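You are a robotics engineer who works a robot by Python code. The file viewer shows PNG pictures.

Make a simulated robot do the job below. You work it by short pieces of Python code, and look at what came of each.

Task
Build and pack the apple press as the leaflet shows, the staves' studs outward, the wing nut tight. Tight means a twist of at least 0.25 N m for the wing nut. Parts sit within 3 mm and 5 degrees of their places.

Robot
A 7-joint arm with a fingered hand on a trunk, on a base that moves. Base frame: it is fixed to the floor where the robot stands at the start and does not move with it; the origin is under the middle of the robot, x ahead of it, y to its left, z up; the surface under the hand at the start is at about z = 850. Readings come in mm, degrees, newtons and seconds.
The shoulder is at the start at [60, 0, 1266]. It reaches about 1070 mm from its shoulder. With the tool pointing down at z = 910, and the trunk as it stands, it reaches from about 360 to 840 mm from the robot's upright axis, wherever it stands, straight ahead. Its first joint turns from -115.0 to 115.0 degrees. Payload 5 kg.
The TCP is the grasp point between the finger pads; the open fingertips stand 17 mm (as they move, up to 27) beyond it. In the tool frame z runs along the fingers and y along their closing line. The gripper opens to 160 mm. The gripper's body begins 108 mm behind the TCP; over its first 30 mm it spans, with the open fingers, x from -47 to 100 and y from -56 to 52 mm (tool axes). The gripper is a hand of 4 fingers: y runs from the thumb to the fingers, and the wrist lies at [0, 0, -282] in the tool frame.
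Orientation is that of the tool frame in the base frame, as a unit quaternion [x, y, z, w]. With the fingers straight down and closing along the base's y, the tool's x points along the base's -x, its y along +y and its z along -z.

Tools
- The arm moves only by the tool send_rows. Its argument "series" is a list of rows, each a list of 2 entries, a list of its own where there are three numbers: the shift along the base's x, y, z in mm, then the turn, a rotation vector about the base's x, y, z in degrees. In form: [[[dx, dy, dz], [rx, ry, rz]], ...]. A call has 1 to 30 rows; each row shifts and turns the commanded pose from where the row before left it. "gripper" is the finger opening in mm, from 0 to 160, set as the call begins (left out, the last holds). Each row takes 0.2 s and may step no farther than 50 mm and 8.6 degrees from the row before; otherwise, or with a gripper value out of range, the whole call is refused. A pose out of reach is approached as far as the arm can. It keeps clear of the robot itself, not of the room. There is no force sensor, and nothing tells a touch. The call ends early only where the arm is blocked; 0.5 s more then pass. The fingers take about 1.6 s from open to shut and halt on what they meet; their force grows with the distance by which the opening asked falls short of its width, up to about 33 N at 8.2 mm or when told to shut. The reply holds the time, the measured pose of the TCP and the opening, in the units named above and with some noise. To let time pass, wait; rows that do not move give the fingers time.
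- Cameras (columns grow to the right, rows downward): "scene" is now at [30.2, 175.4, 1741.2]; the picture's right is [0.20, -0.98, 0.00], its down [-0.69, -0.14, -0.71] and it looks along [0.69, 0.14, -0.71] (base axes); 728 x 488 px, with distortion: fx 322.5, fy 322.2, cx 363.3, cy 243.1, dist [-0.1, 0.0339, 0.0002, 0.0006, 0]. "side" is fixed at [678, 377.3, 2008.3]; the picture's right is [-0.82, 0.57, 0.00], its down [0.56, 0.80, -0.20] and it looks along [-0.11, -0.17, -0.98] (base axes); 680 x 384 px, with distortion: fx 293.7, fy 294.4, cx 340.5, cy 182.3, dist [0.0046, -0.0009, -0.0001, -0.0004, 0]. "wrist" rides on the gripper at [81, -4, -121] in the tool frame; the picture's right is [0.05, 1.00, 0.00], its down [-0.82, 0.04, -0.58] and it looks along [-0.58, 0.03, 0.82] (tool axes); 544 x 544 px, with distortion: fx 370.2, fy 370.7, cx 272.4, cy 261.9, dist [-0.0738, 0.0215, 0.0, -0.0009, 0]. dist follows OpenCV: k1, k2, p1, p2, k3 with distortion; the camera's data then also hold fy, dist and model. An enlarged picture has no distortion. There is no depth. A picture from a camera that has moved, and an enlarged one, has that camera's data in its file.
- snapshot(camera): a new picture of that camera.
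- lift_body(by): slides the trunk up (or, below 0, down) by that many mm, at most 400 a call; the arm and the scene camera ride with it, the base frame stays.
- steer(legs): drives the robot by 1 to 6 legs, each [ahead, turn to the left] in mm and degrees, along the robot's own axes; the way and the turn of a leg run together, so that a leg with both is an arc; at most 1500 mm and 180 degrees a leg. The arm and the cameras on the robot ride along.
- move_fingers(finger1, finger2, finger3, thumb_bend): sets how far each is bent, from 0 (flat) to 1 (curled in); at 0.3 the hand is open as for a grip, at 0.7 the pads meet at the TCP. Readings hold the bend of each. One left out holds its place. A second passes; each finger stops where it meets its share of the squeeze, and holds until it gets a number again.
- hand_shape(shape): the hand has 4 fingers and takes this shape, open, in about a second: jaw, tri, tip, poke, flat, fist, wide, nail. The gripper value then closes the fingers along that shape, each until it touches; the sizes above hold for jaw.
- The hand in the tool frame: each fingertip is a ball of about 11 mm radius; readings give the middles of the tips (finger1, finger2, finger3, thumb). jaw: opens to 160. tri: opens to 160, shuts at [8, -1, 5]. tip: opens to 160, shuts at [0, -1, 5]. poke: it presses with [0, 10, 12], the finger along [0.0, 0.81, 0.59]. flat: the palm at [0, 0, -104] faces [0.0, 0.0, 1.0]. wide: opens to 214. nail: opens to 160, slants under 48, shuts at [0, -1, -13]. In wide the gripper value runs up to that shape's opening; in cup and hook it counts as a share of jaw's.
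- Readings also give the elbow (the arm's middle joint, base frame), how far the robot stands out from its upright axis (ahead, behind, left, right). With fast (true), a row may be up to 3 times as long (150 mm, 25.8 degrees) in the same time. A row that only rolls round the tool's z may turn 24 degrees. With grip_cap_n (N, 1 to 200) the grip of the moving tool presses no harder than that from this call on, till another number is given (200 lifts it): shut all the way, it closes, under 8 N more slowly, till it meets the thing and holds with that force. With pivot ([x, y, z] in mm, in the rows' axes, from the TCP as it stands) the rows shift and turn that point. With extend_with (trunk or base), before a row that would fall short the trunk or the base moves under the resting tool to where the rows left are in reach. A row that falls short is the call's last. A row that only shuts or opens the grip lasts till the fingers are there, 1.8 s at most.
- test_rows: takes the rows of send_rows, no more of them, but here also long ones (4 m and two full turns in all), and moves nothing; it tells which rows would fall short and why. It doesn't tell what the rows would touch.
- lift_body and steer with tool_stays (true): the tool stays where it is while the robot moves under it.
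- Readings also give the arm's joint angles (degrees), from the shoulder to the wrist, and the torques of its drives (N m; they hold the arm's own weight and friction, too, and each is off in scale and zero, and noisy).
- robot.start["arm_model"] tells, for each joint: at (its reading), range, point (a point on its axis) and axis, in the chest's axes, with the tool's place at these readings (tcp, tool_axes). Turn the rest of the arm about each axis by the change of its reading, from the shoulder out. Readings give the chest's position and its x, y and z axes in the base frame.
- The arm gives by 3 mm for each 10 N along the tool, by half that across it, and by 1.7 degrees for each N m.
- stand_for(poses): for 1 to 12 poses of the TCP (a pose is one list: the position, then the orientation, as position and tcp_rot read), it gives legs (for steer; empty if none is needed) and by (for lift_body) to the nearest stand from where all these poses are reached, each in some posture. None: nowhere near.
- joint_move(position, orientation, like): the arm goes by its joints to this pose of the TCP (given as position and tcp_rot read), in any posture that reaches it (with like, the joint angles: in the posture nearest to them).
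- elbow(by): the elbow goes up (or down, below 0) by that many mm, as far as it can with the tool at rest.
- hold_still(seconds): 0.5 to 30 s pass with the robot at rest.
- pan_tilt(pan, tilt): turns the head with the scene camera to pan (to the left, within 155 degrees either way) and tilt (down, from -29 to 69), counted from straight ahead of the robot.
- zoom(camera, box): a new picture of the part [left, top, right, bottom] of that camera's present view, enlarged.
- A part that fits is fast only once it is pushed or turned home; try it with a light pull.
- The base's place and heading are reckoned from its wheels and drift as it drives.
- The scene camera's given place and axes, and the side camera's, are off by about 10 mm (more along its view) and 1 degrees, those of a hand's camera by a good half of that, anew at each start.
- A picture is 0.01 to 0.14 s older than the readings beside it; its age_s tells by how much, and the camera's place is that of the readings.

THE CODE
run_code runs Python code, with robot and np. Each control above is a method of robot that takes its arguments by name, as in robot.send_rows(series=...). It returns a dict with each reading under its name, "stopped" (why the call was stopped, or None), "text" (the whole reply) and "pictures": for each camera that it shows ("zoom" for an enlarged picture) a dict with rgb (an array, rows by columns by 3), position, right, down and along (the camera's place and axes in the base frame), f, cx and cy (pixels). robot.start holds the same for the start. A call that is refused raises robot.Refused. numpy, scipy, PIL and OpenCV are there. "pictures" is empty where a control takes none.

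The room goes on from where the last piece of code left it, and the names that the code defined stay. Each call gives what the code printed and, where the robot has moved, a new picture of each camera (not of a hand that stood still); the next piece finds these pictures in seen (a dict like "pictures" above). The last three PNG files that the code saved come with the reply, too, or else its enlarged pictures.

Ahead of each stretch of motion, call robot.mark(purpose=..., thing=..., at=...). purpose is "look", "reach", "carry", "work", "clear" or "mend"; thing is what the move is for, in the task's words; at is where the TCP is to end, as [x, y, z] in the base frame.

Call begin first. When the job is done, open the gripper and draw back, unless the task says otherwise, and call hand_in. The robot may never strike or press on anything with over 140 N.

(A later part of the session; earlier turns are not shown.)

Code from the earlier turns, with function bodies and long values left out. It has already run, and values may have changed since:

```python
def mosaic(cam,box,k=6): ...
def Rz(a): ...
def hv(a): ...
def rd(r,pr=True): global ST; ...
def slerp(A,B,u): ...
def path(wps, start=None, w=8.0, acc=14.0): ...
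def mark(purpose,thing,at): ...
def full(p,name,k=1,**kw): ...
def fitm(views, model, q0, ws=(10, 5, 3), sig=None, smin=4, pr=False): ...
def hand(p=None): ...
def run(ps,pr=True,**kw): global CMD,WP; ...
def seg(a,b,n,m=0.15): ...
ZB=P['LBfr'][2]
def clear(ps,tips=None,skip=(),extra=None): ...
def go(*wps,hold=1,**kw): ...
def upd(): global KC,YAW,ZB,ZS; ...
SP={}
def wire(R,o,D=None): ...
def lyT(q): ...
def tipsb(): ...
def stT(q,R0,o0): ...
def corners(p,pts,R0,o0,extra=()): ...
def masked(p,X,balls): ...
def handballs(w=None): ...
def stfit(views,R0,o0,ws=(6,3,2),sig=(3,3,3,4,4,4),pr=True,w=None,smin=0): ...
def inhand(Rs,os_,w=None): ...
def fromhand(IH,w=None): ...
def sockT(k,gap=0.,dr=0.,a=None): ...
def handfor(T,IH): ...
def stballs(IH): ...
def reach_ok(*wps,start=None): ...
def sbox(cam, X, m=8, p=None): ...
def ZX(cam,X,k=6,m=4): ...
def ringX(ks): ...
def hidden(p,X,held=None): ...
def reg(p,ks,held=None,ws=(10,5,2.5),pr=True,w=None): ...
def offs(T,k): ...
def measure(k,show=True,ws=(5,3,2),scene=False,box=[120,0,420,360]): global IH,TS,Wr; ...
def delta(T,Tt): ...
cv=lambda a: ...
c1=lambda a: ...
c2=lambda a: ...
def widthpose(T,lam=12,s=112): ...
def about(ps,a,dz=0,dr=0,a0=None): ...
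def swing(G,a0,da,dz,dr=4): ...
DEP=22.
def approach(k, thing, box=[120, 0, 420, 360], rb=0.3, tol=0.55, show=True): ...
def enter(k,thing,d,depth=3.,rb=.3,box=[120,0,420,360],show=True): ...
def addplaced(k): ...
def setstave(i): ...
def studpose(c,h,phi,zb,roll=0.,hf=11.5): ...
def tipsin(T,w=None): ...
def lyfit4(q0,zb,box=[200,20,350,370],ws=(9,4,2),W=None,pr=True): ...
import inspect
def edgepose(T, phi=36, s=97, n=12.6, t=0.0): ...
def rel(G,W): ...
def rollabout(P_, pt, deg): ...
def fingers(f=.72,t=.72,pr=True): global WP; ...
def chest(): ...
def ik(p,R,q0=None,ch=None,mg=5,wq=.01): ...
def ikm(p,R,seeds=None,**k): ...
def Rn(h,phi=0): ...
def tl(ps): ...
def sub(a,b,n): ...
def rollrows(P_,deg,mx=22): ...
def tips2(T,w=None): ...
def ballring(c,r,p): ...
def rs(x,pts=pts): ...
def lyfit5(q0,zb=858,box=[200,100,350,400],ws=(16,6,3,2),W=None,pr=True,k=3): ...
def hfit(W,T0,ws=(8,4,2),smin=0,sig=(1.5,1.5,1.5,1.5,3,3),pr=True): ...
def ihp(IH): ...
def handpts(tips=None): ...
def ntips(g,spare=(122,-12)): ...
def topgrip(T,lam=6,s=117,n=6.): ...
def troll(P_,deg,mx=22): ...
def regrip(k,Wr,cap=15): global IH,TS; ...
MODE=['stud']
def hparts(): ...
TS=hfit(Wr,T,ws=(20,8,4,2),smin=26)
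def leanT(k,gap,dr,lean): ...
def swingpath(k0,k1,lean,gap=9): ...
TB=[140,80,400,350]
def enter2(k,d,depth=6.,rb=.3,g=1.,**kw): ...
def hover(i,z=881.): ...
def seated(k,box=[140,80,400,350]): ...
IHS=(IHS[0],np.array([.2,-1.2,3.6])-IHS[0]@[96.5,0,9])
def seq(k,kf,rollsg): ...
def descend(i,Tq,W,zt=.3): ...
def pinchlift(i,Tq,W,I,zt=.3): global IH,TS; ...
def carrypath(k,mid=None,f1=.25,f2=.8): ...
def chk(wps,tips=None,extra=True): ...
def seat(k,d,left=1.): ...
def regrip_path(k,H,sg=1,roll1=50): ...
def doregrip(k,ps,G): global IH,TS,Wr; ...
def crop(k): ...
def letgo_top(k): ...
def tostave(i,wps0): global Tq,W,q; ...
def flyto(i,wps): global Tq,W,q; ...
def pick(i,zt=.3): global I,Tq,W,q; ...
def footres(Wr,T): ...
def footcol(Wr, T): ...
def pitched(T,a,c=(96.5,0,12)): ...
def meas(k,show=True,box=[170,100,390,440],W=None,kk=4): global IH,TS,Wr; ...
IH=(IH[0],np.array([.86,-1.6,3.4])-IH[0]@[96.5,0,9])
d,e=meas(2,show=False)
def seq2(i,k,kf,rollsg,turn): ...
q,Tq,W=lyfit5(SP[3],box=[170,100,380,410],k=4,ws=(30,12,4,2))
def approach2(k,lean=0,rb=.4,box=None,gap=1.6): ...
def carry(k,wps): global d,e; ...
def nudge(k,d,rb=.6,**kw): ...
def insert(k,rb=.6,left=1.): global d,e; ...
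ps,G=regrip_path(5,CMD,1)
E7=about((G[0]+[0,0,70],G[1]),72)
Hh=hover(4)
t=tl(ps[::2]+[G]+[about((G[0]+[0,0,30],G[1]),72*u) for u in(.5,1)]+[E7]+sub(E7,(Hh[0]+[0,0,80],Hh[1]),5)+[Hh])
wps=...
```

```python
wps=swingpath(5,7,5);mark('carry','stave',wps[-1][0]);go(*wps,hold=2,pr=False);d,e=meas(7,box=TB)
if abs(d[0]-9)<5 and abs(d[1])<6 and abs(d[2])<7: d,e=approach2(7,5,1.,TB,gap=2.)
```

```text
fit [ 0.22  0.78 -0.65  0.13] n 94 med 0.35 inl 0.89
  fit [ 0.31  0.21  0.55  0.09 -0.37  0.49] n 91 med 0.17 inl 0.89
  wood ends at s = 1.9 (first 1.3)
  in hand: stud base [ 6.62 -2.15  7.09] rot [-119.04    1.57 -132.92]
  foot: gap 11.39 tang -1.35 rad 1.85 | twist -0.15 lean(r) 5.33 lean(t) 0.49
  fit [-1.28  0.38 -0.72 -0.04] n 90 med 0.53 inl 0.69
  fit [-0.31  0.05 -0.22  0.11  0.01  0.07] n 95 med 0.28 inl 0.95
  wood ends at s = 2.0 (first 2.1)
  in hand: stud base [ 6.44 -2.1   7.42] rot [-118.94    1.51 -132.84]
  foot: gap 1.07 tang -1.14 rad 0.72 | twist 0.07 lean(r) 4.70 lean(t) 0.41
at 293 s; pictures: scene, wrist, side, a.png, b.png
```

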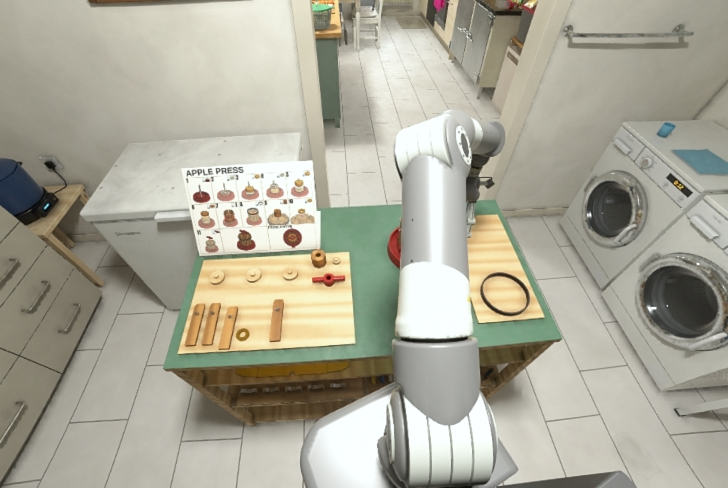

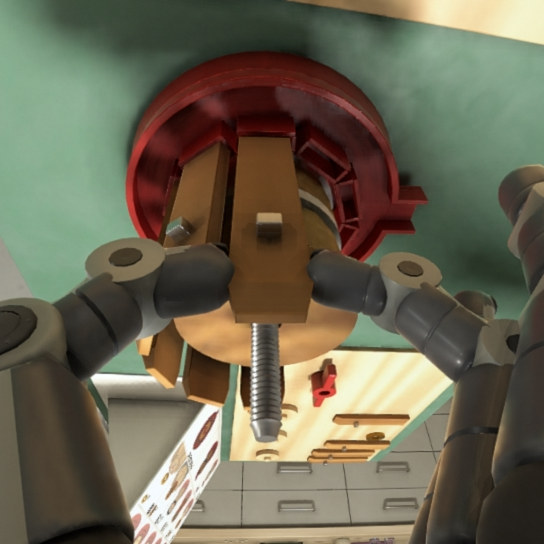

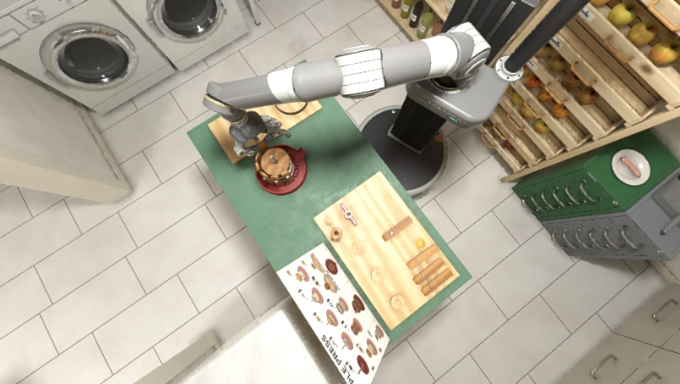

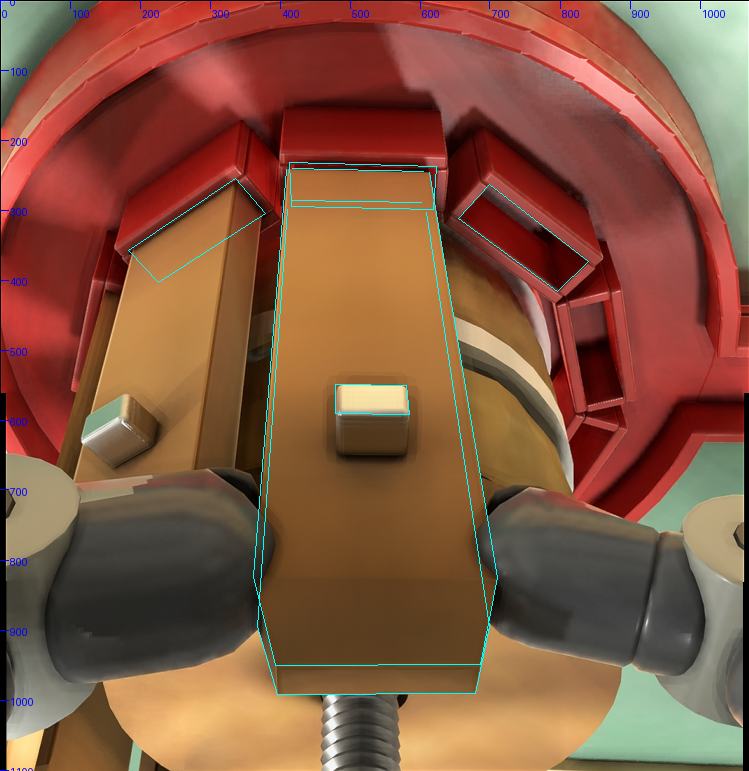

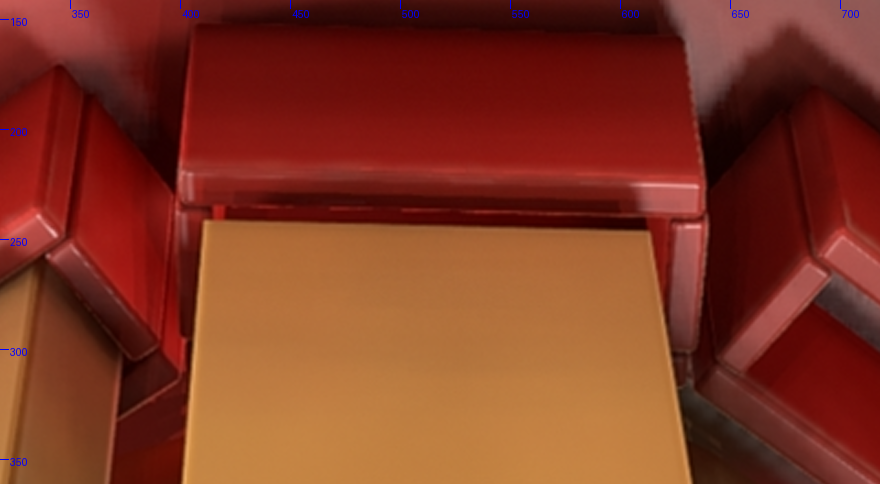

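```python
lat=sockT(7)[0]@[0,1.1,-.3];mark('work','stave',CMD[0]+lat-[0,0,10])
go((CMD[0]+lat,None,1.5),(CMD[0]+lat-[0,0,4.5],None,2.5),hold=1,pr=False);er=hand()[0]-CMD[0];print(er);d,e=meas(7,box=TB);crop(7)
if d[0]<-1.8:
    go((CMD[0]+sockT(7)[0]@[-(9+d[0]),-.5*d[1],-.5],None,4),hold=1,pr=False);er=hand()[0]-CMD[0];print(er);d,e=meas(7,box=TB)
    if d[0]<-6.5 and er[2]<4: letgo_top(7)
```

```text
[ 1.76 -0.45  1.43]
  fit [ 0.19  0.37 -0.21  0.19] n 88 med 0.46 inl 0.8
  fit [-0.3  -0.02 -0.17 -0.25  0.43  0.17] n 76 med 0.13 inl 0.97
  in hand: stud base [ 6.31 -2.15  7.76] rot [-118.48    1.99 -133.31]
  foot: gap -3.64 tang 0.48 rad 1.06 | twist -0.41 lean(r) 4.35 lean(t) 0.07
[ 1.52 -0.34  0.72]
  fit [-1.29  1.08 -1.14  0.35] n 101 med 0.68 inl 0.71
  fit [-0.03  0.04  0.    0.07  0.09 -0.12] n 73 med 0.13 inl 0.97
  in hand: stud base [ 6.31 -2.11  7.79] rot [-118.4     1.8  -133.44]
  foot: gap -8.82 tang -0.62 rad 1.10 | twist -0.49 lean(r) 4.44 lean(t) 0.01
  fit [-1.16 -0.22  0.9   0.27] n 99 med 0.52 inl 0.92
  fit [ 0.36 -0.25  0.85  0.13  0.67 -0.02] n 76 med 0.16 inl 0.91
  foot: gap -21.73 tang -0.19 rad 1.99 | twist 0.13 lean(r) -0.67 lean(t) -0.02
at 297 s; pictures: scene, wrist, side, b.png, a.png
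```

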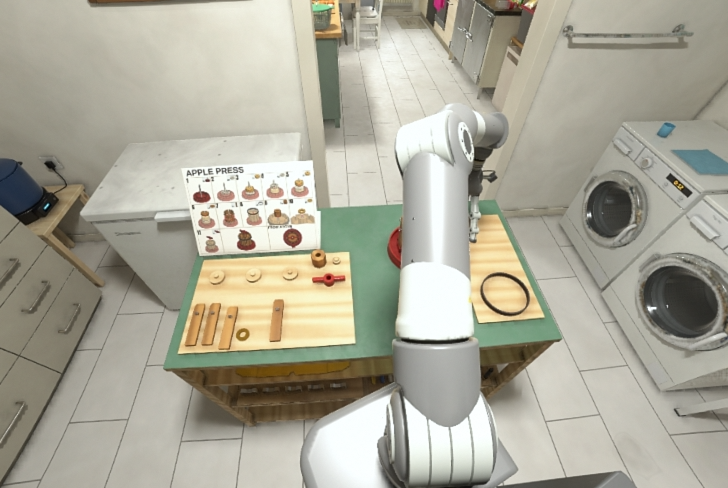

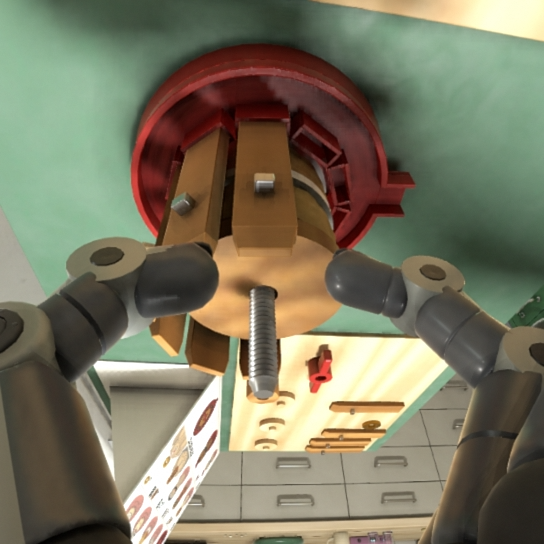

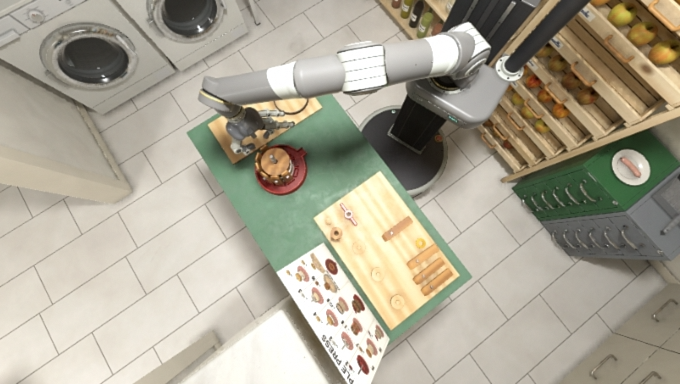

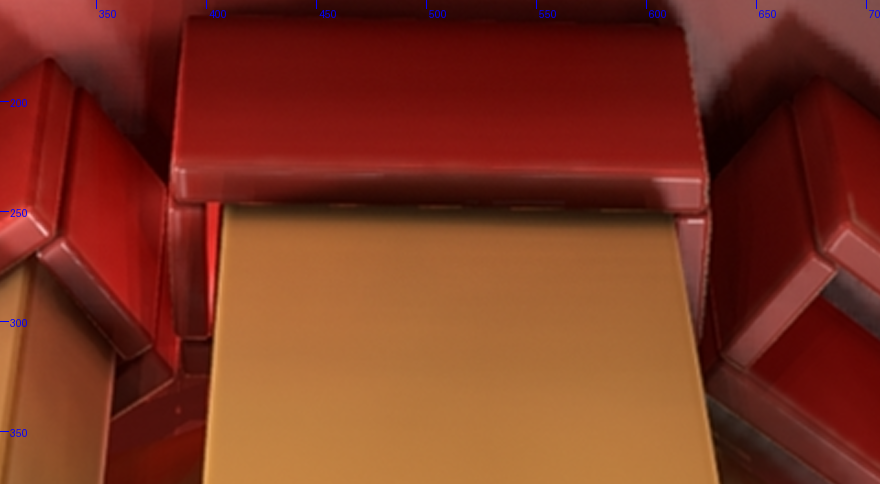

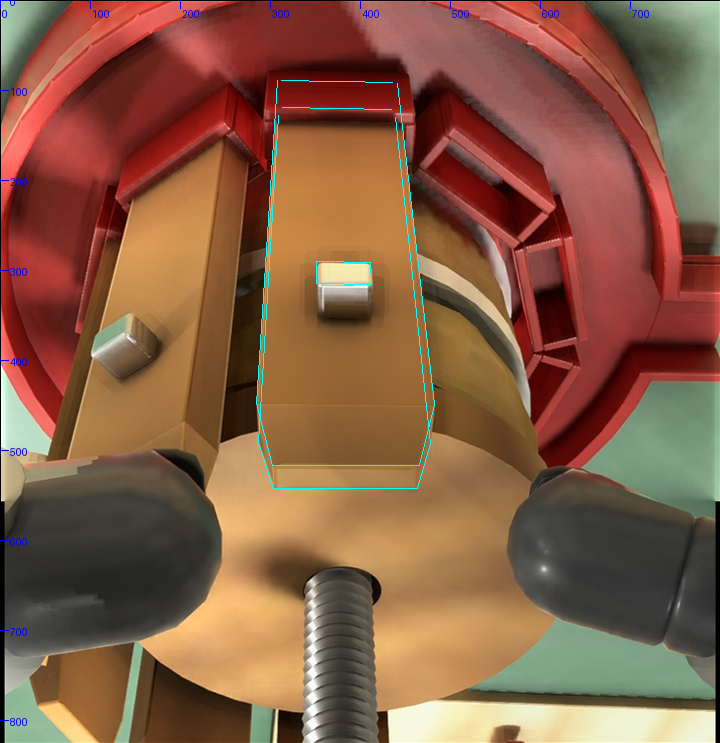

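```python
def relocate(ids):
    S1=mosaic('scene',[180,290,320,360],6);L=[]
    for i in ids:
        X,T=[np.concatenate(a) for a in zip(seg((4,15,8.6),(122,15,8.6),20,0),seg((4,-15,0),(122,-15,0),20,0),seg((135,-11,5.4),(135,11,5.4),8,.05),seg((0,-13,1),(0,13,1),8,.05))]
        m=lambda q,p:((X-[96,0,0])@Rz(q[2]).T+[q[0],q[1],ZB],T@Rz(q[2]).T)
        q=fitm([S1],m,SP[i],(14,7,3,2),sig=np.array([8,8,6.]),smin=2);print(i,SP[i].round(1),q.round(1));SP[i]=q;setstave(i);L+=wire(*lyT(q))
    full(S1,'a.png',1.5,lines=L)
relocate([4,6,7,8])
```

```text
4 [490.2 456.6   0.2] [490.1 455.6  -0.2]
6 [475.  593.8  -1. ] [473.6 594.3  -2. ]
7 [489.1 648.5   0.3] [488.8 649.7   0.3]
8 [488.6 696.6   0.3] [488.5 697.8   0.3]
at 297 s; pictures: a.png
```

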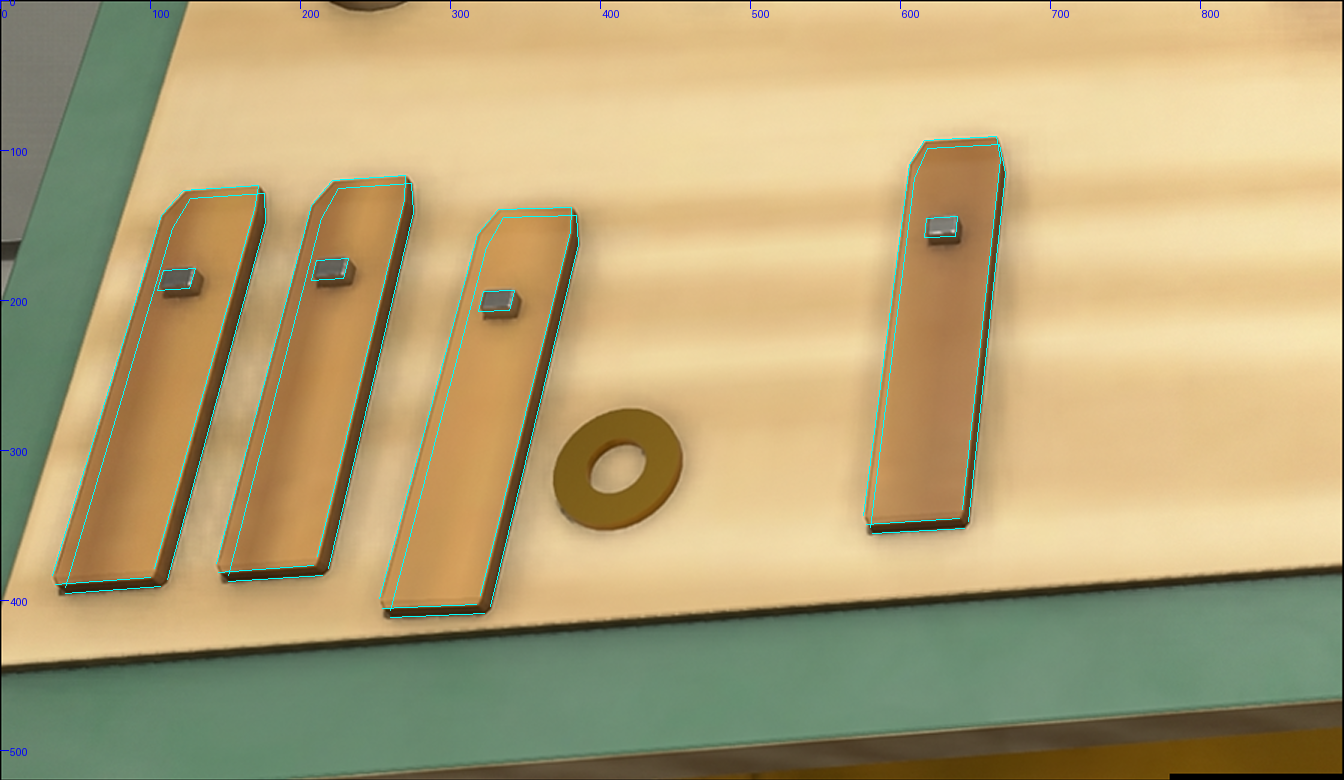

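```python
Rg=Rn(SP[4][2])
wps=tostave(4,[(np.array([690,-65,1072.]),slerp(CMD[1],Rg,.08),28,25),(np.array([585,110,1060.]),slerp(CMD[1],Rg,.55),45,40)])
if reach_ok(*wps):
    flyto(4,wps)
    if abs(q[0]-SP[4][0])<4 and abs(q[1]-SP[4][1])<4 and pick(4,.8):
        wps=carrypath(6,mid=[560,-40,1030],f1=.1,f2=.62);print(chk(wps))
```

```text
clear 18 {'sd4': (14.3, 17, [0.0, 21.0, -11.0]), 'st4': (16.1, 17, [0.0, 21.0, -11.0]), 'table': (23.1, 17, [0.0, 21.0, -11.0])}
t 301.0 stop None pos [492.5, 451.8, 881.7] rot [1.0, -0.005, 0.0, -0.002] gap 14.9 nail 
 tips [[30.7, 125.7, -14.4], [-0.3, 17.3, -12.6], [-30.2, 125.0, -15.1], [0.2, -20.0, -13.7]] bend [0.01, 0.72, 0.01, 0.57] 
 q [-29.3, 48.8, -16.3, 106.5, 18.1, 32.9, 98.4] tau [-0.46, -26.97, -3.15, -7.39, 0.26, -0.19, -0.02] trunk [24.0, 113.9, 1266.6]
 rows 21 hand [493.38 450.87 882.44] err [ 2.75 -3.25  1.44] [ 0.06 -0.02 -0.53]
  fit [490.49 453.61  -0.39 858.86] n 67 med 0.1 inl 0.94
  tips (s,t,n): finger [ 98.79 -20.04  36.17] thumb [99.04 17.26 37.3 ]
  fit [489.94 454.93  -0.71 859.72] n 49 med 0.4 inl 0.86
  in hand: stud base [ 2.61 -0.76 -0.66] rot [-0.11 -0.07 -0.01]
[-0.93, -26.16, -2.84, -7.17, 0.22, -0.2, 0.06]
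at 302 s; pictures: scene, wrist, side, a.png
```

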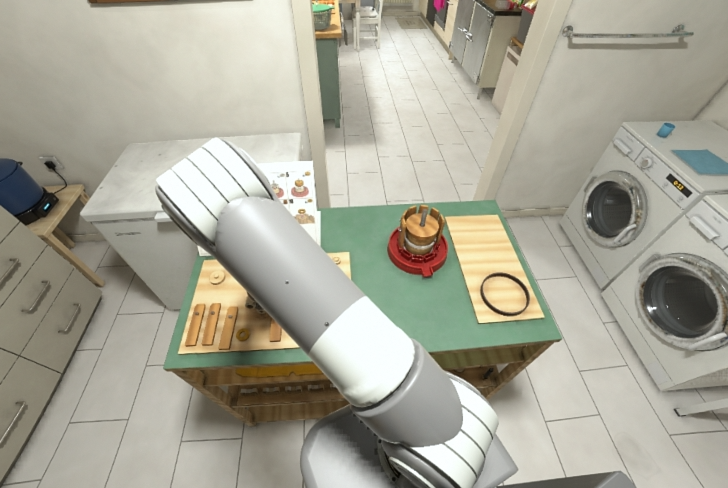

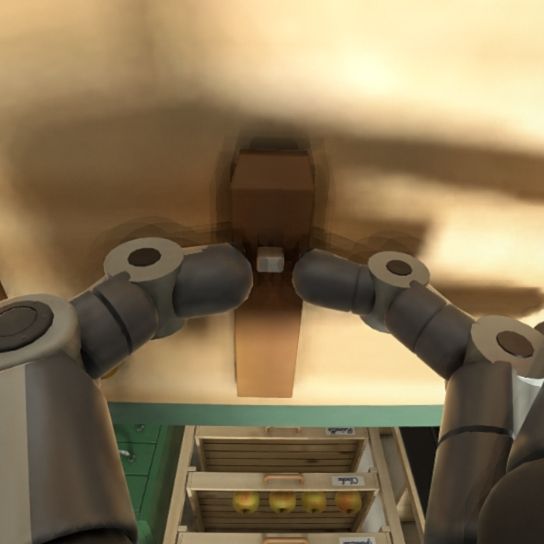

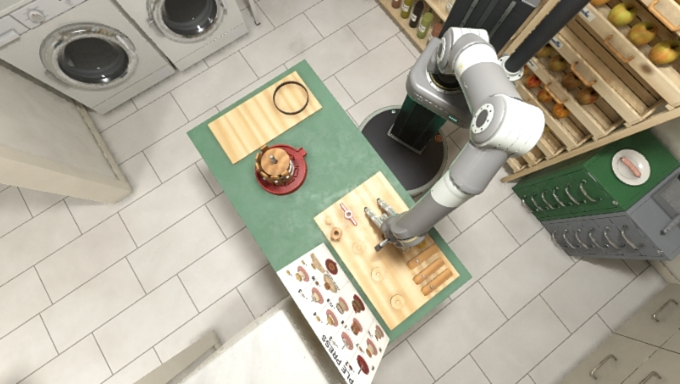

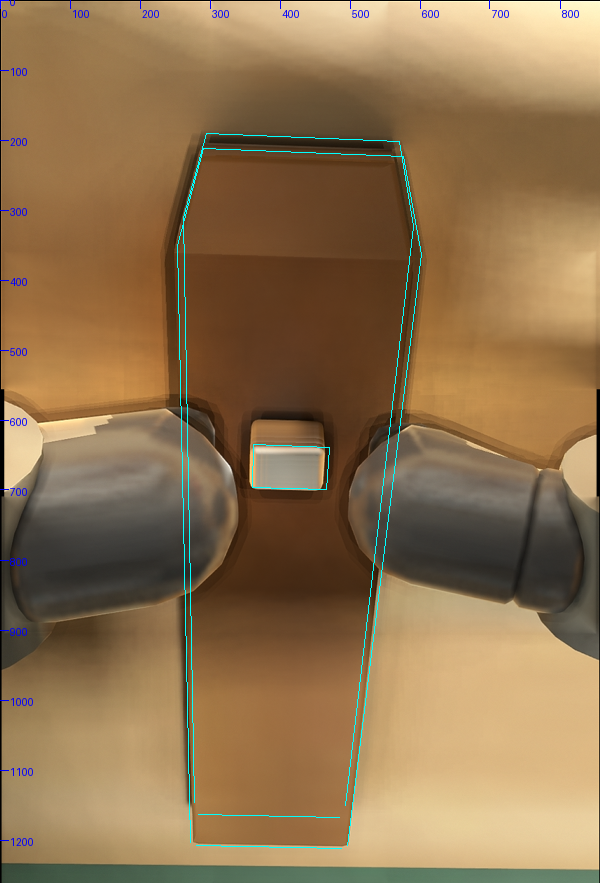

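```python
q,Tq,_=lyfit5(q[:3]+[-1.3,-.3,.2],857.8,W=W,ws=(7,3,2));I=inhand(*Tq,W);ihp(I);full(W,'b.png',.6,lines=wire(*Tq))
if np.abs(I[1]+I[0]@[96.5,0,9]-[.2,-1.2,.8]).max()<2.2:
    pinchlift(4,Tq,W,I,.8);wps=carrypath(6,mid=[560,-40,1030],f1=.1,f2=.62);print(chk(wps))
```

```text
fit [488.69 455.    -0.62 858.86] n 63 med 0.39 inl 0.87
  in hand: stud base [ 1.36 -0.81  0.2 ] rot [-0.11 -0.07  0.08]
gap 2.5 [0.9, 11.5, -12.5] [0.2, -14.5, -15.0]
  fit [ 0.92  0.41  0.7  -0.94 -2.53  0.09] n 83 med 0.09 inl 0.94
  in hand: stud base [ 1.2  -1.56  2.83] rot [-0.95 -6.73  0.05]
foot z 866.8
clear 23 {'sockets': (7.0, 22, [-90.0, 9.0, 18.0]), 'stack': (8.5, 22, [-18.0, -1.0, 10.0]), 'pl7': (9.9, 22, [-36.0, 9.0, 12.0]), 'tray': (14.5, 22, [-90.0, 9.0, 18.0]), 'ps7': (21.9, 22, [-36.0, 9.0, 12.0])}
[876, 891, 906, 920, 925, 926, 927, 928, 929, 930, 931, 933, 934, 936, 938, 941, 940, 934, 928, 923, 920, 916, 907, 900]
True
at 304 s; pictures: scene, wrist, side, b.png, a.png
```

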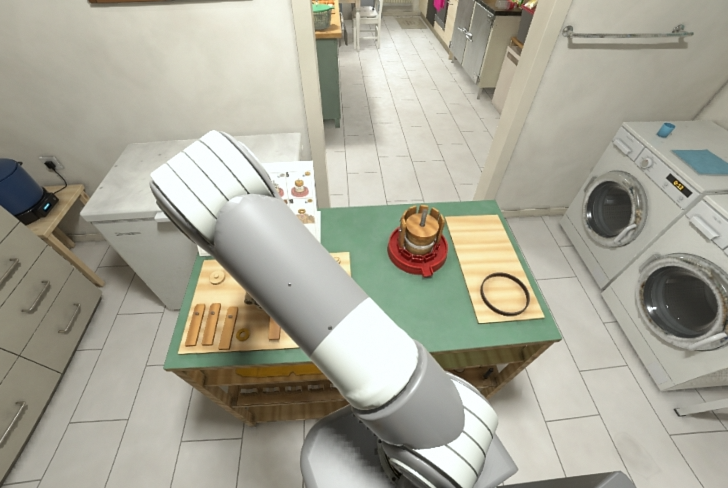

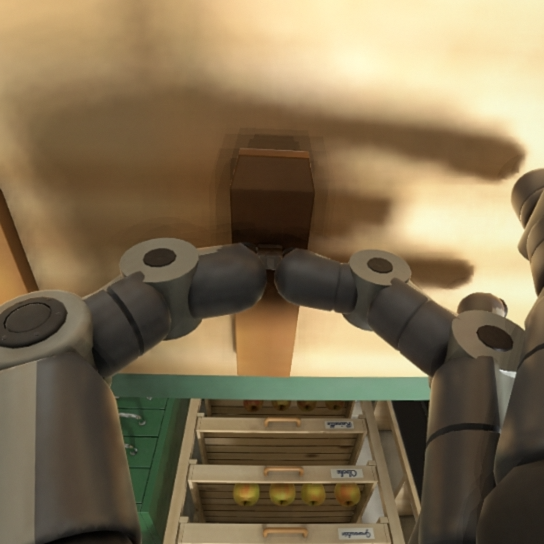

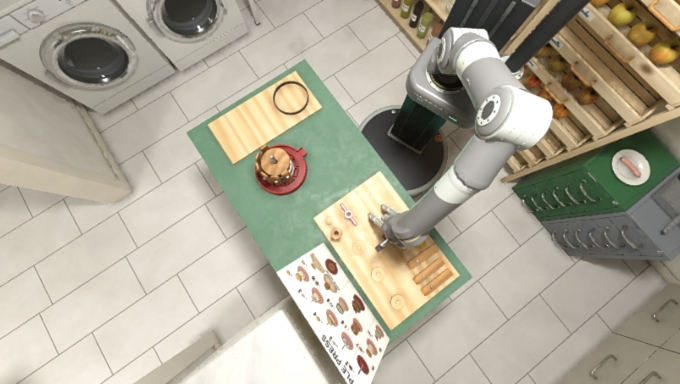

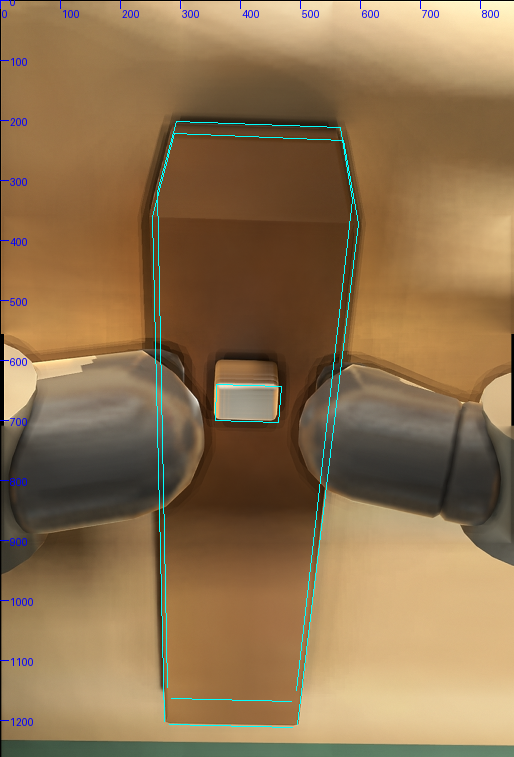

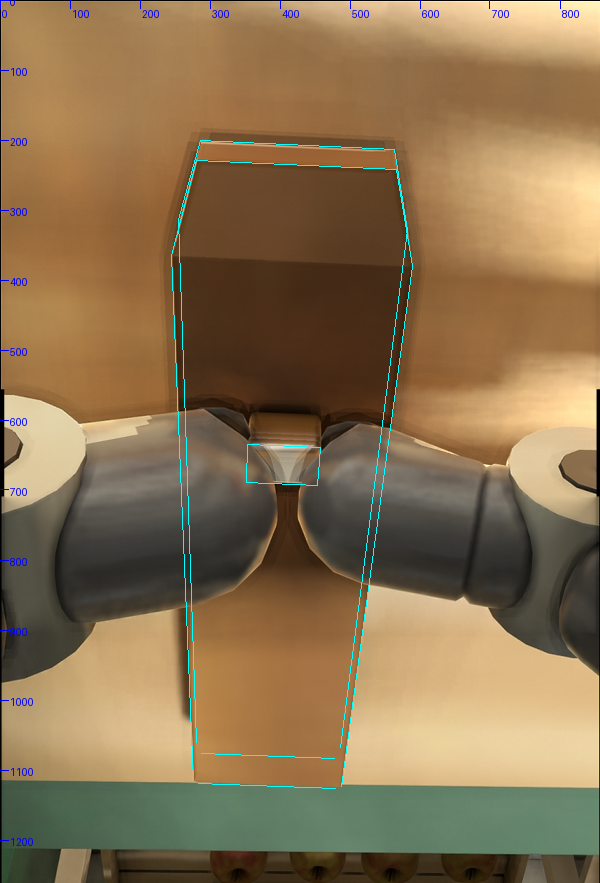

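```python
src=inspect.getsource(meas).replace("ks=[(k+j)%10 for j in(-2,-1,0,1,2) if (k+j)%10 not in PLACED]","ks=[(k+j)%10 for j in(-2,-1,0,1,2) if (k+j)%10 not in PLACED or abs(j)<2]");exec(src)
if carry(6,wps): print(insert(6))
```

```text
t 310.6 stop None pos [666.1, -64.3, 995.7] rot [0.649, 0.37, 0.576, -0.331] gap 2.2 nail 
 tips [[30.5, 95.3, 4.0], [0.9, 11.5, -12.5], [-30.2, 94.5, 5.5], [0.2, -14.5, -15.0]] bend [0.27, 0.74, 0.26, 0.86] 
 q [97.1, 88.7, 52.3, 74.0, 0.0, 78.8, -58.1] tau [-0.76, -29.19, 11.4, -3.24, 1.74, 1.26, 0.01] trunk [23.7, 114.2, 1265.5]
 rows 26 hand [666.13 -65.23 995.71] err [ 0.81  0.28 -0.38] [ 0.04  0.17 -0.18]
[205.6, -228.7, 1248.1]
  fit [-1.02  0.85 -1.49  0.03] n 93 med 0.51 inl 0.84
  fit [-0.13 -0.01 -0.46 -1.02  0.21  0.27] n 87 med 0.13 inl 0.98
  wood ends at s = 2.2 (first 6.5)
  in hand: stud base [ 1.23 -1.49  3.27] rot [-1.98 -8.02  0.26]
  foot: gap 9.19 tang -2.18 rad -1.51 | twist -1.23 lean(r) 1.24 lean(t) 0.09
  fit [-0.5   0.94 -0.64  0.2 ] n 88 med 0.54 inl 0.76
  fit [-0.01  0.01 -0.02 -0.03  0.03  0.  ] n 85 med 0.17 inl 0.96
  wood ends at s = 2.3 (first 2.2)
  in hand: stud base [ 1.22 -1.49  3.29] rot [-2.01 -7.98  0.26]
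  foot: gap 3.04 tang -0.62 rad 0.65 | twist 0.06 lean(r) 0.15 lean(t) 0.14
 gap reading 1.7 err [ 2.    0.43 -1.11]
  fit [ 0.13  1.38 -2.23 -0.13] n 81 med 0.35 inl 0.81
  fit [-0.04 -0.31 -0.16  1.81  0.09 -0.22] n 69 med 0.11 inl 0.94
  in hand: stud base [ 1.2  -1.27  3.45] rot [-0.18 -7.89  0.16]
  foot: gap -5.54 tang 0.21 rad 0.50 | twist 2.17 lean(r) 0.14 lean(t) -0.16
  fit [-0.14 -0.72 -0.19 -0.18] n 62 med 0.32 inl 0.89
  fit [ 0.04  0.    0.06 -0.21  0.18  0.04] n 61 med 0.21 inl 0.92
  in hand: stud base [ 1.22 -1.26  3.38] rot [-0.4  -7.71  0.18]
  foot: gap -20.00 tang -0.00 rad 0.39 | twist 1.96 lean(r) -0.10 lean(t) -0.07
True
at 313 s; pictures: scene, wrist, side, b.png, a.png
```

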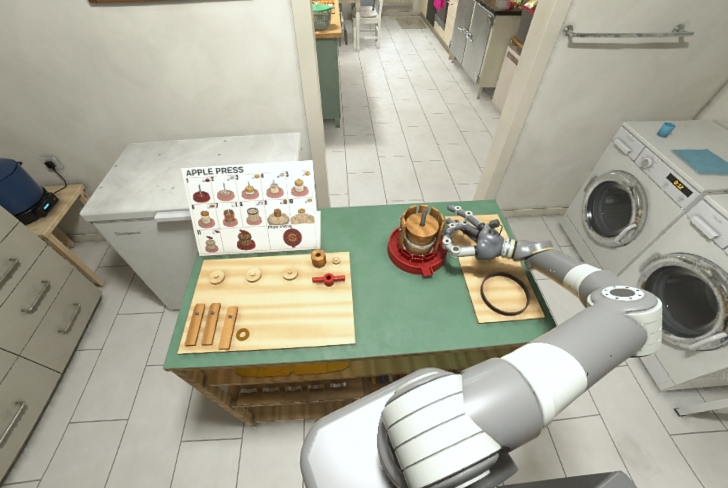

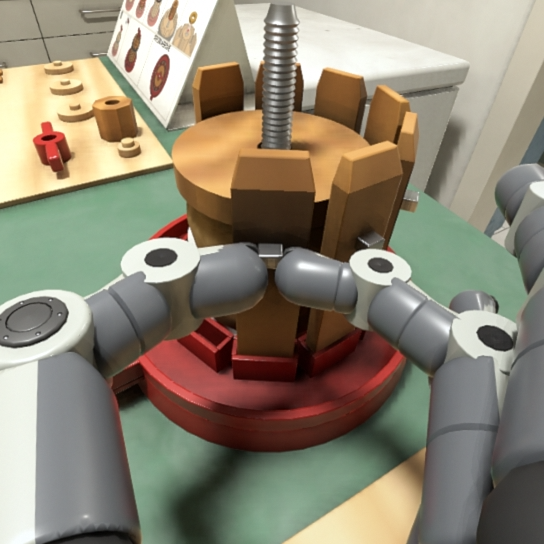

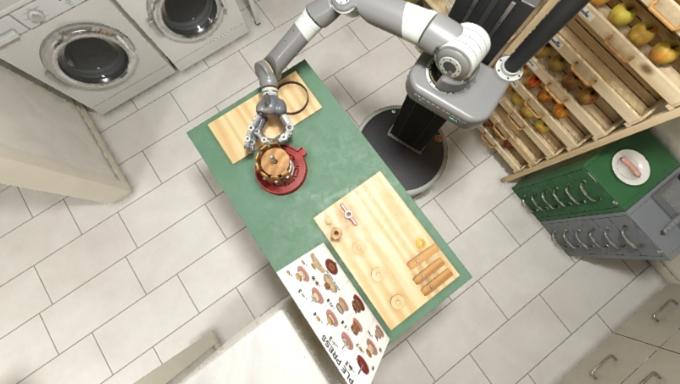

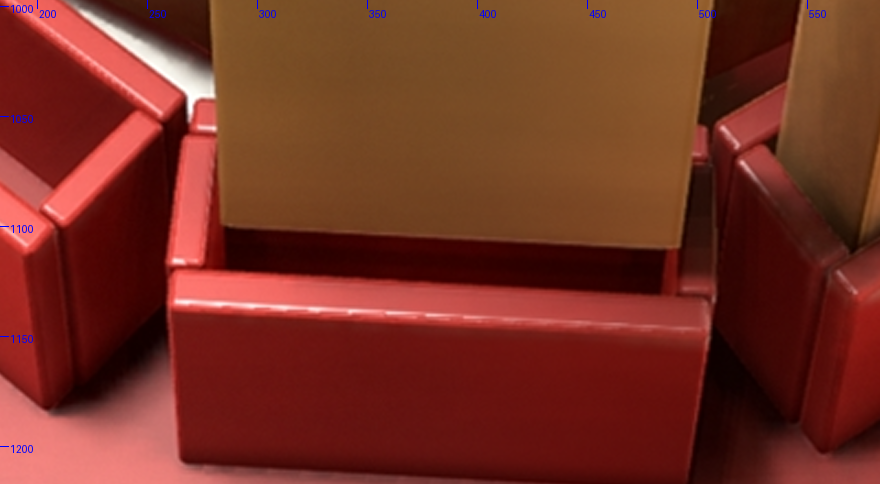

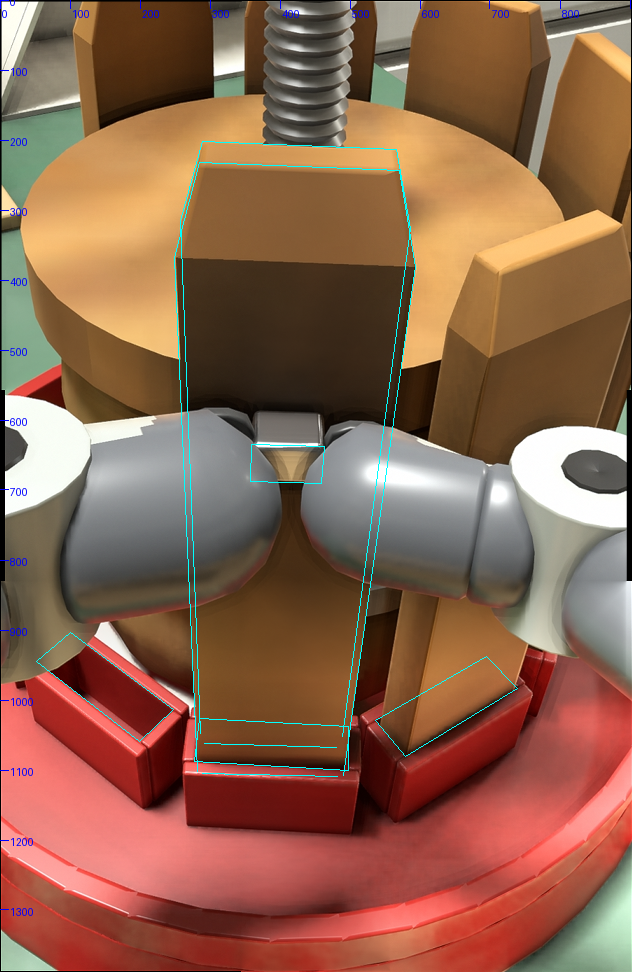

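```python
def backpath(k,i,mid,f=.6):
    n=hv(YAW+36*k);H=CMD;Hh=hover(i);d_=Hh[0]-np.array(mid,float);d_=d_*[1,1,0]/np.linalg.norm(d_[:2])
    ps=[(H[0]+[0,0,.05],H[1]),(H[0]+n*.3,H[1])]+path([(H[0]+30*n+[0,0,3],H[1],14,14),(np.array(mid,float),slerp(H[1],Hh[1],f),42,50),(Hh[0]-15*d_+[0,0,45],Hh[1],45,25),(Hh[0],Hh[1],18)])
    clear(ps[4:],ntips(16));return ps
def thin(ps,n): return [ps[i] for i in np.linspace(0,len(ps)-1,n).round().astype(int)]
def nextcarry(i,k,**kw):
    global CMD,IH
    c,ih=CMD,IH;CMD=hover(i,889);IH=IHS
    try: ps=path(carrypath(k,**kw))+[handfor(sockT(k,-DEP),IHS)]
    finally: CMD,IH=c,ih
    return ps
ps=backpath(6,6,[545,-20,1010],.5);print(len(ps))
for k,kw in((3,dict(mid=[600,150,1030],f1=.15,f2=.75)),(4,dict(mid=[575,110,1050],f1=.1,f2=.5)),(5,dict(mid=[555,60,1030],f1=.1,f2=.55))):
    print(k,tl(thin(ps,15)+thin(nextcarry(6,k,**kw),15))[:220].split('\n')[0])
```

```text
clear 23 {'sd6': (11.7, 22, [0.0, 17.0, -11.0]), 'sd7': (14.2, 22, [0.0, -46.0, -21.0]), 'st6': (15.3, 22, [0.0, 17.0, -11.0]), 'st7': (18.5, 22, [0.0, -34.0, -17.0]), 'table': (23.1, 22, [0.0, 17.0, -11.0])}
27
3 every row is in reach
4 would fall short: row 26, 27, 28, 29 (row 26: joint 4 at its end (1 is at the shoulder); short by 42.0 mm and 14.0 degrees; another posture of the arm reaches the last pose; with extend_with the robot looks for a place f
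5 would fall short: row 24, 25 (row 24: joint 4 at its end (1 is at the shoulder); short by 24.0 mm and 2.0 degrees; another posture of the arm reaches the last pose; with extend_with the robot looks for a place from which
at 313 s; pictures: scene, wrist, side
```

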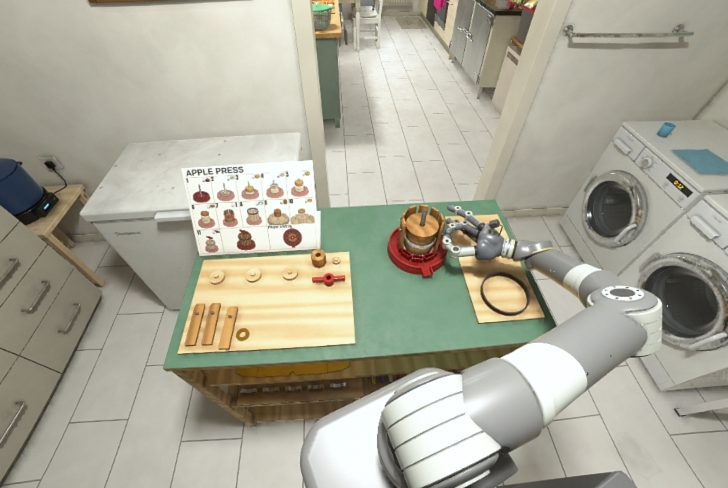

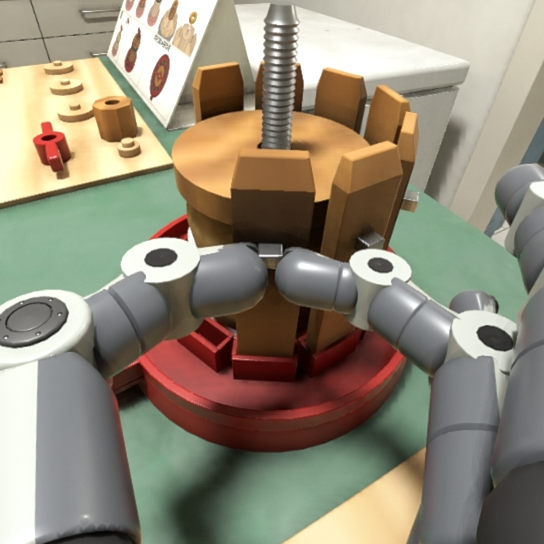

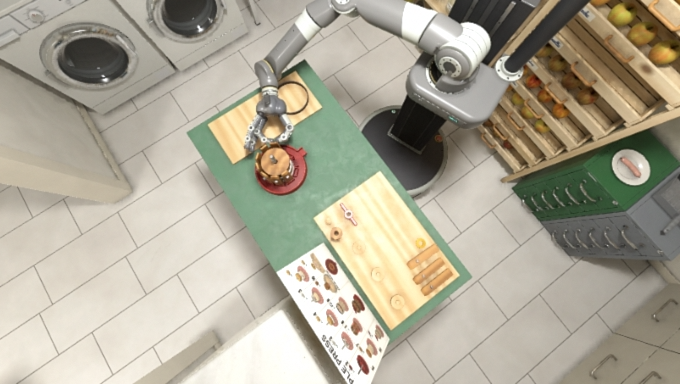

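```python
def goback(i,ps):
    global q,Tq,W
    MODE[0]='stud';mark('clear','stave',ps[5][0]);run(ps[:6],gripper=14.,pr=False) if len(ps)>28 else None
    mark('reach','stave',ps[-1][0]);run((ps[6:] if len(ps)>28 else ps)+[ps[-1]]*2,gripper=14.)
    q,Tq,W=lyfit5(SP[i],box=[170,100,380,410],k=4,ws=(24,10,4,2));tips2(Tq,W);full(W,'b.png',.5,lines=wire(*Tq))
    return abs(q[0]-SP[i][0])<4 and abs(q[1]-SP[i][1])<4
src=inspect.getsource(descend).replace("box=[170,100,380,410],k=4)","box=[170,100,380,410],k=4,ws=(12,5,3,2))");exec(src)
if goback(6,ps) and pick(6,1.):
    wps=carrypath(3,mid=[600,150,1030],f1=.15,f2=.75);print(chk(wps))
```

```text
t 320.3 stop None pos [477.4, 592.6, 881.6] rot [1.0, -0.019, 0.0, -0.003] gap 13.6 nail 
 tips [[29.9, 125.2, -15.4], [-0.7, 16.9, -12.4], [-29.7, 125.2, -14.4], [0.4, -20.4, -14.1]] bend [0.01, 0.72, 0.02, 0.57] 
 q [5.2, 67.9, 48.9, 89.1, 135.5, -61.5, 15.8] tau [-1.05, -29.18, 9.79, -6.27, 0.11, -0.09, 0.05] trunk [24.2, 114.3, 1264.8]
 rows 29 hand [475.82 591.64 882.11] err [ 1.73 -1.1   1.11] [ 0.26  0.04 -0.16]
  fit [473.3  594.21  -1.32 858.56] n 53 med 0.42 inl 0.79
  tips (s,t,n): finger [ 98.33 -19.46  35.87] thumb [98.9  17.82 37.74]
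  fit [474.06 594.48  -1.28 858.1 ] n 55 med 0.45 inl 0.85
  in hand: stud base [ 0.14 -1.28  1.79] rot [-0.31 -0.03  0.39]
[-0.92, -28.51, 9.38, -6.53, 0.3, -0.2, 0.0]
gap 2.8 [-0.3, 11.3, -11.6] [-0.1, -15.4, -13.8]
  fit [ 1.6   0.38  1.88 -0.37  3.54 -0.16] n 88 med 0.12 inl 0.94
  in hand: stud base [ 1.47 -1.56  1.62] rot [-0.36 -0.66 -0.17]
foot z 878.3
clear 21 {'sockets': (7.0, 20, [-91.0, 9.0, 7.0]), 'stack': (7.6, 20, [-90.0, -2.0, 7.0]), 'pl2': (9.9, 20, [-37.0, -12.0, 7.0]), 'tray': (14.5, 20, [-91.0, 9.0, 7.0]), 'ps2': (21.9, 20, [-37.0, -12.0, 7.0])}
[885, 898, 910, 922, 925, 925, 924, 924, 924, 925, 926, 927, 929, 932, 935, 935, 931, 925, 921, 915, 907, 900]
True
at 324 s; pictures: scene, wrist, side, b.png, a.png
```

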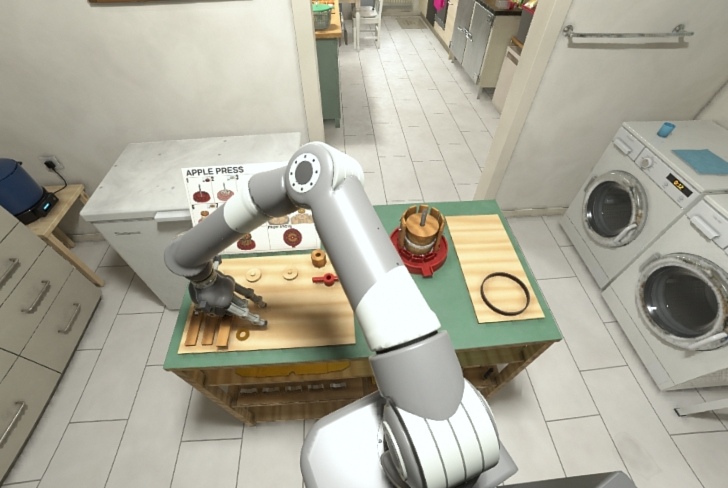

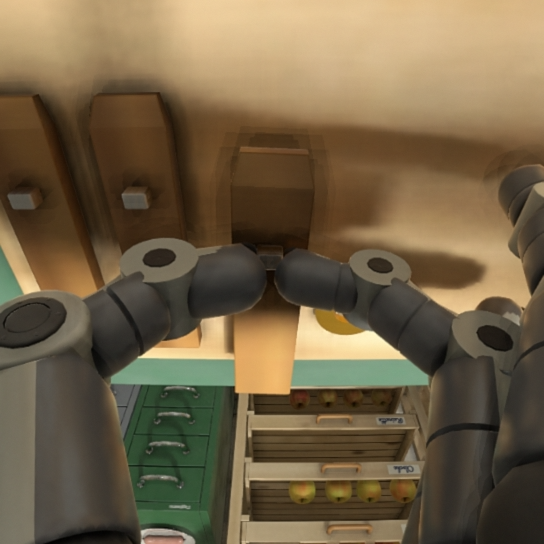

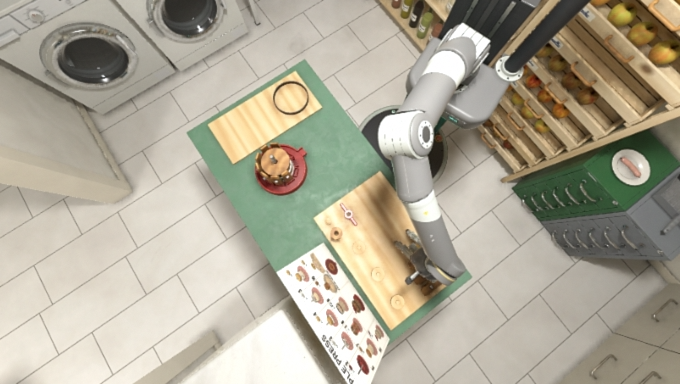

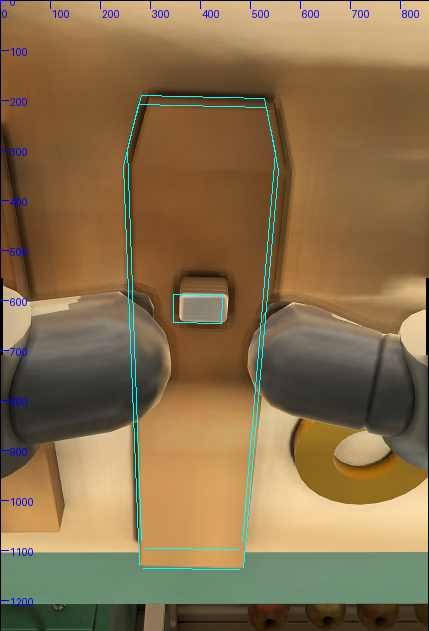

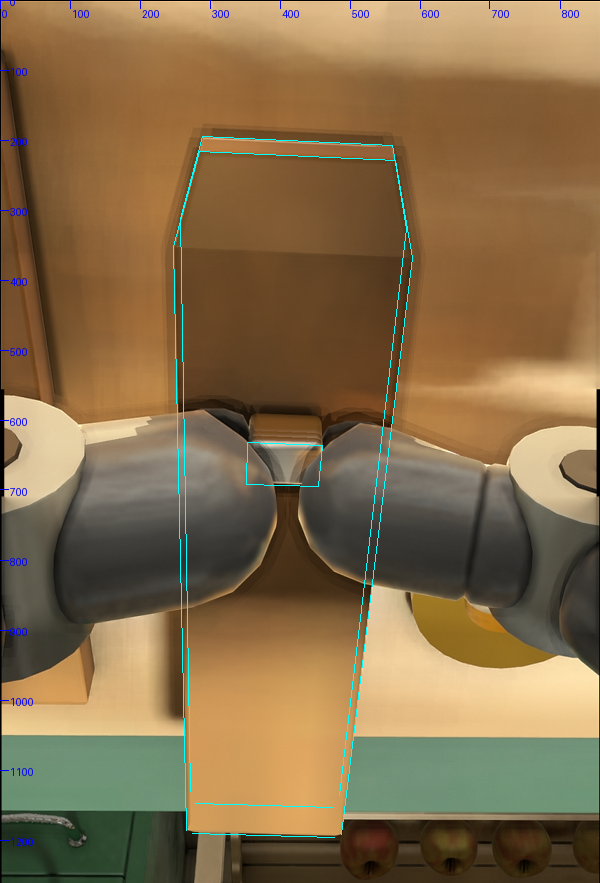

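```python
if carry(3,wps): print(insert(3))
```

```text
t 328.7 stop None pos [654.9, 48.1, 996.5] rot [0.649, -0.294, 0.639, 0.29] gap 2.8 nail 
 tips [[29.1, 94.6, 4.3], [-0.3, 11.3, -11.6], [-30.4, 106.0, -0.6], [-0.1, -15.4, -13.8]] bend [0.26, 0.74, 0.16, 0.86] 
 q [-3.4, 65.4, -7.1, 114.7, 101.3, -100.0, 123.0] tau [-0.73, -26.39, -3.6, -3.24, 0.19, -1.56, -0.12] trunk [23.1, 114.6, 1266.8]
 rows 24 hand [655.8   47.88 997.29] err [ 1.9  -1.32  1.78] [ 0.15 -0.08  0.12]
[415.9, 287.3, 1395.7]
  fit [ 0.41  0.18 -0.05 -0.02] n 133 med 0.26 inl 0.95
  fit [-0.08  0.01 -0.26 -0.28  0.04 -0.03] n 89 med 0.09 inl 0.91
  wood ends at s = 2.1 (first 3.7)
  in hand: stud base [ 1.43 -1.56  1.88] rot [-0.64 -1.2  -0.2 ]
  foot: gap 9.83 tang 0.41 rad -1.68 | twist -0.13 lean(r) 0.48 lean(t) -0.18
  fit [-0.39  0.11  0.38 -0.04] n 111 med 0.3 inl 0.95
  fit [-0.01  0.01 -0.03 -0.    0.01 -0.  ] n 89 med 0.09 inl 0.9
  wood ends at s = 2.5 (first 2.5)
  in hand: stud base [ 1.42 -1.57  1.91] rot [-0.64 -1.19 -0.2 ]
  foot: gap 1.17 tang 0.07 rad 0.50 | twist -0.13 lean(r) 0.06 lean(t) 0.21
 gap reading 2.8 err [ 0.72 -0.68  1.16]
  fit [-1.42 -0.52  0.08 -0.02] n 105 med 0.28 inl 0.96
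  fit [ 0.01 -0.    0.01 -0.14 -0.15  0.26] n 71 med 0.12 inl 0.87
  in hand: stud base [ 1.44 -1.56  1.9 ] rot [-0.78 -1.33  0.06]
  foot: gap -4.40 tang 0.56 rad 0.97 | twist -0.26 lean(r) 0.15 lean(t) 0.45
  fit [-1.35 -0.76 -0.1  -0.1 ] n 93 med 0.31 inl 0.98
  fit [ 0.    0.    0.02  0.19  0.45 -0.7 ] n 62 med 0.15 inl 0.87
  in hand: stud base [ 1.42 -1.57  1.88] rot [-0.58 -0.88 -0.64]
  foot: gap -21.12 tang -0.46 rad 0.31 | twist -0.12 lean(r) -0.31 lean(t) -0.36
True
at 331 s; pictures: scene, wrist, side, b.png, a.png
```

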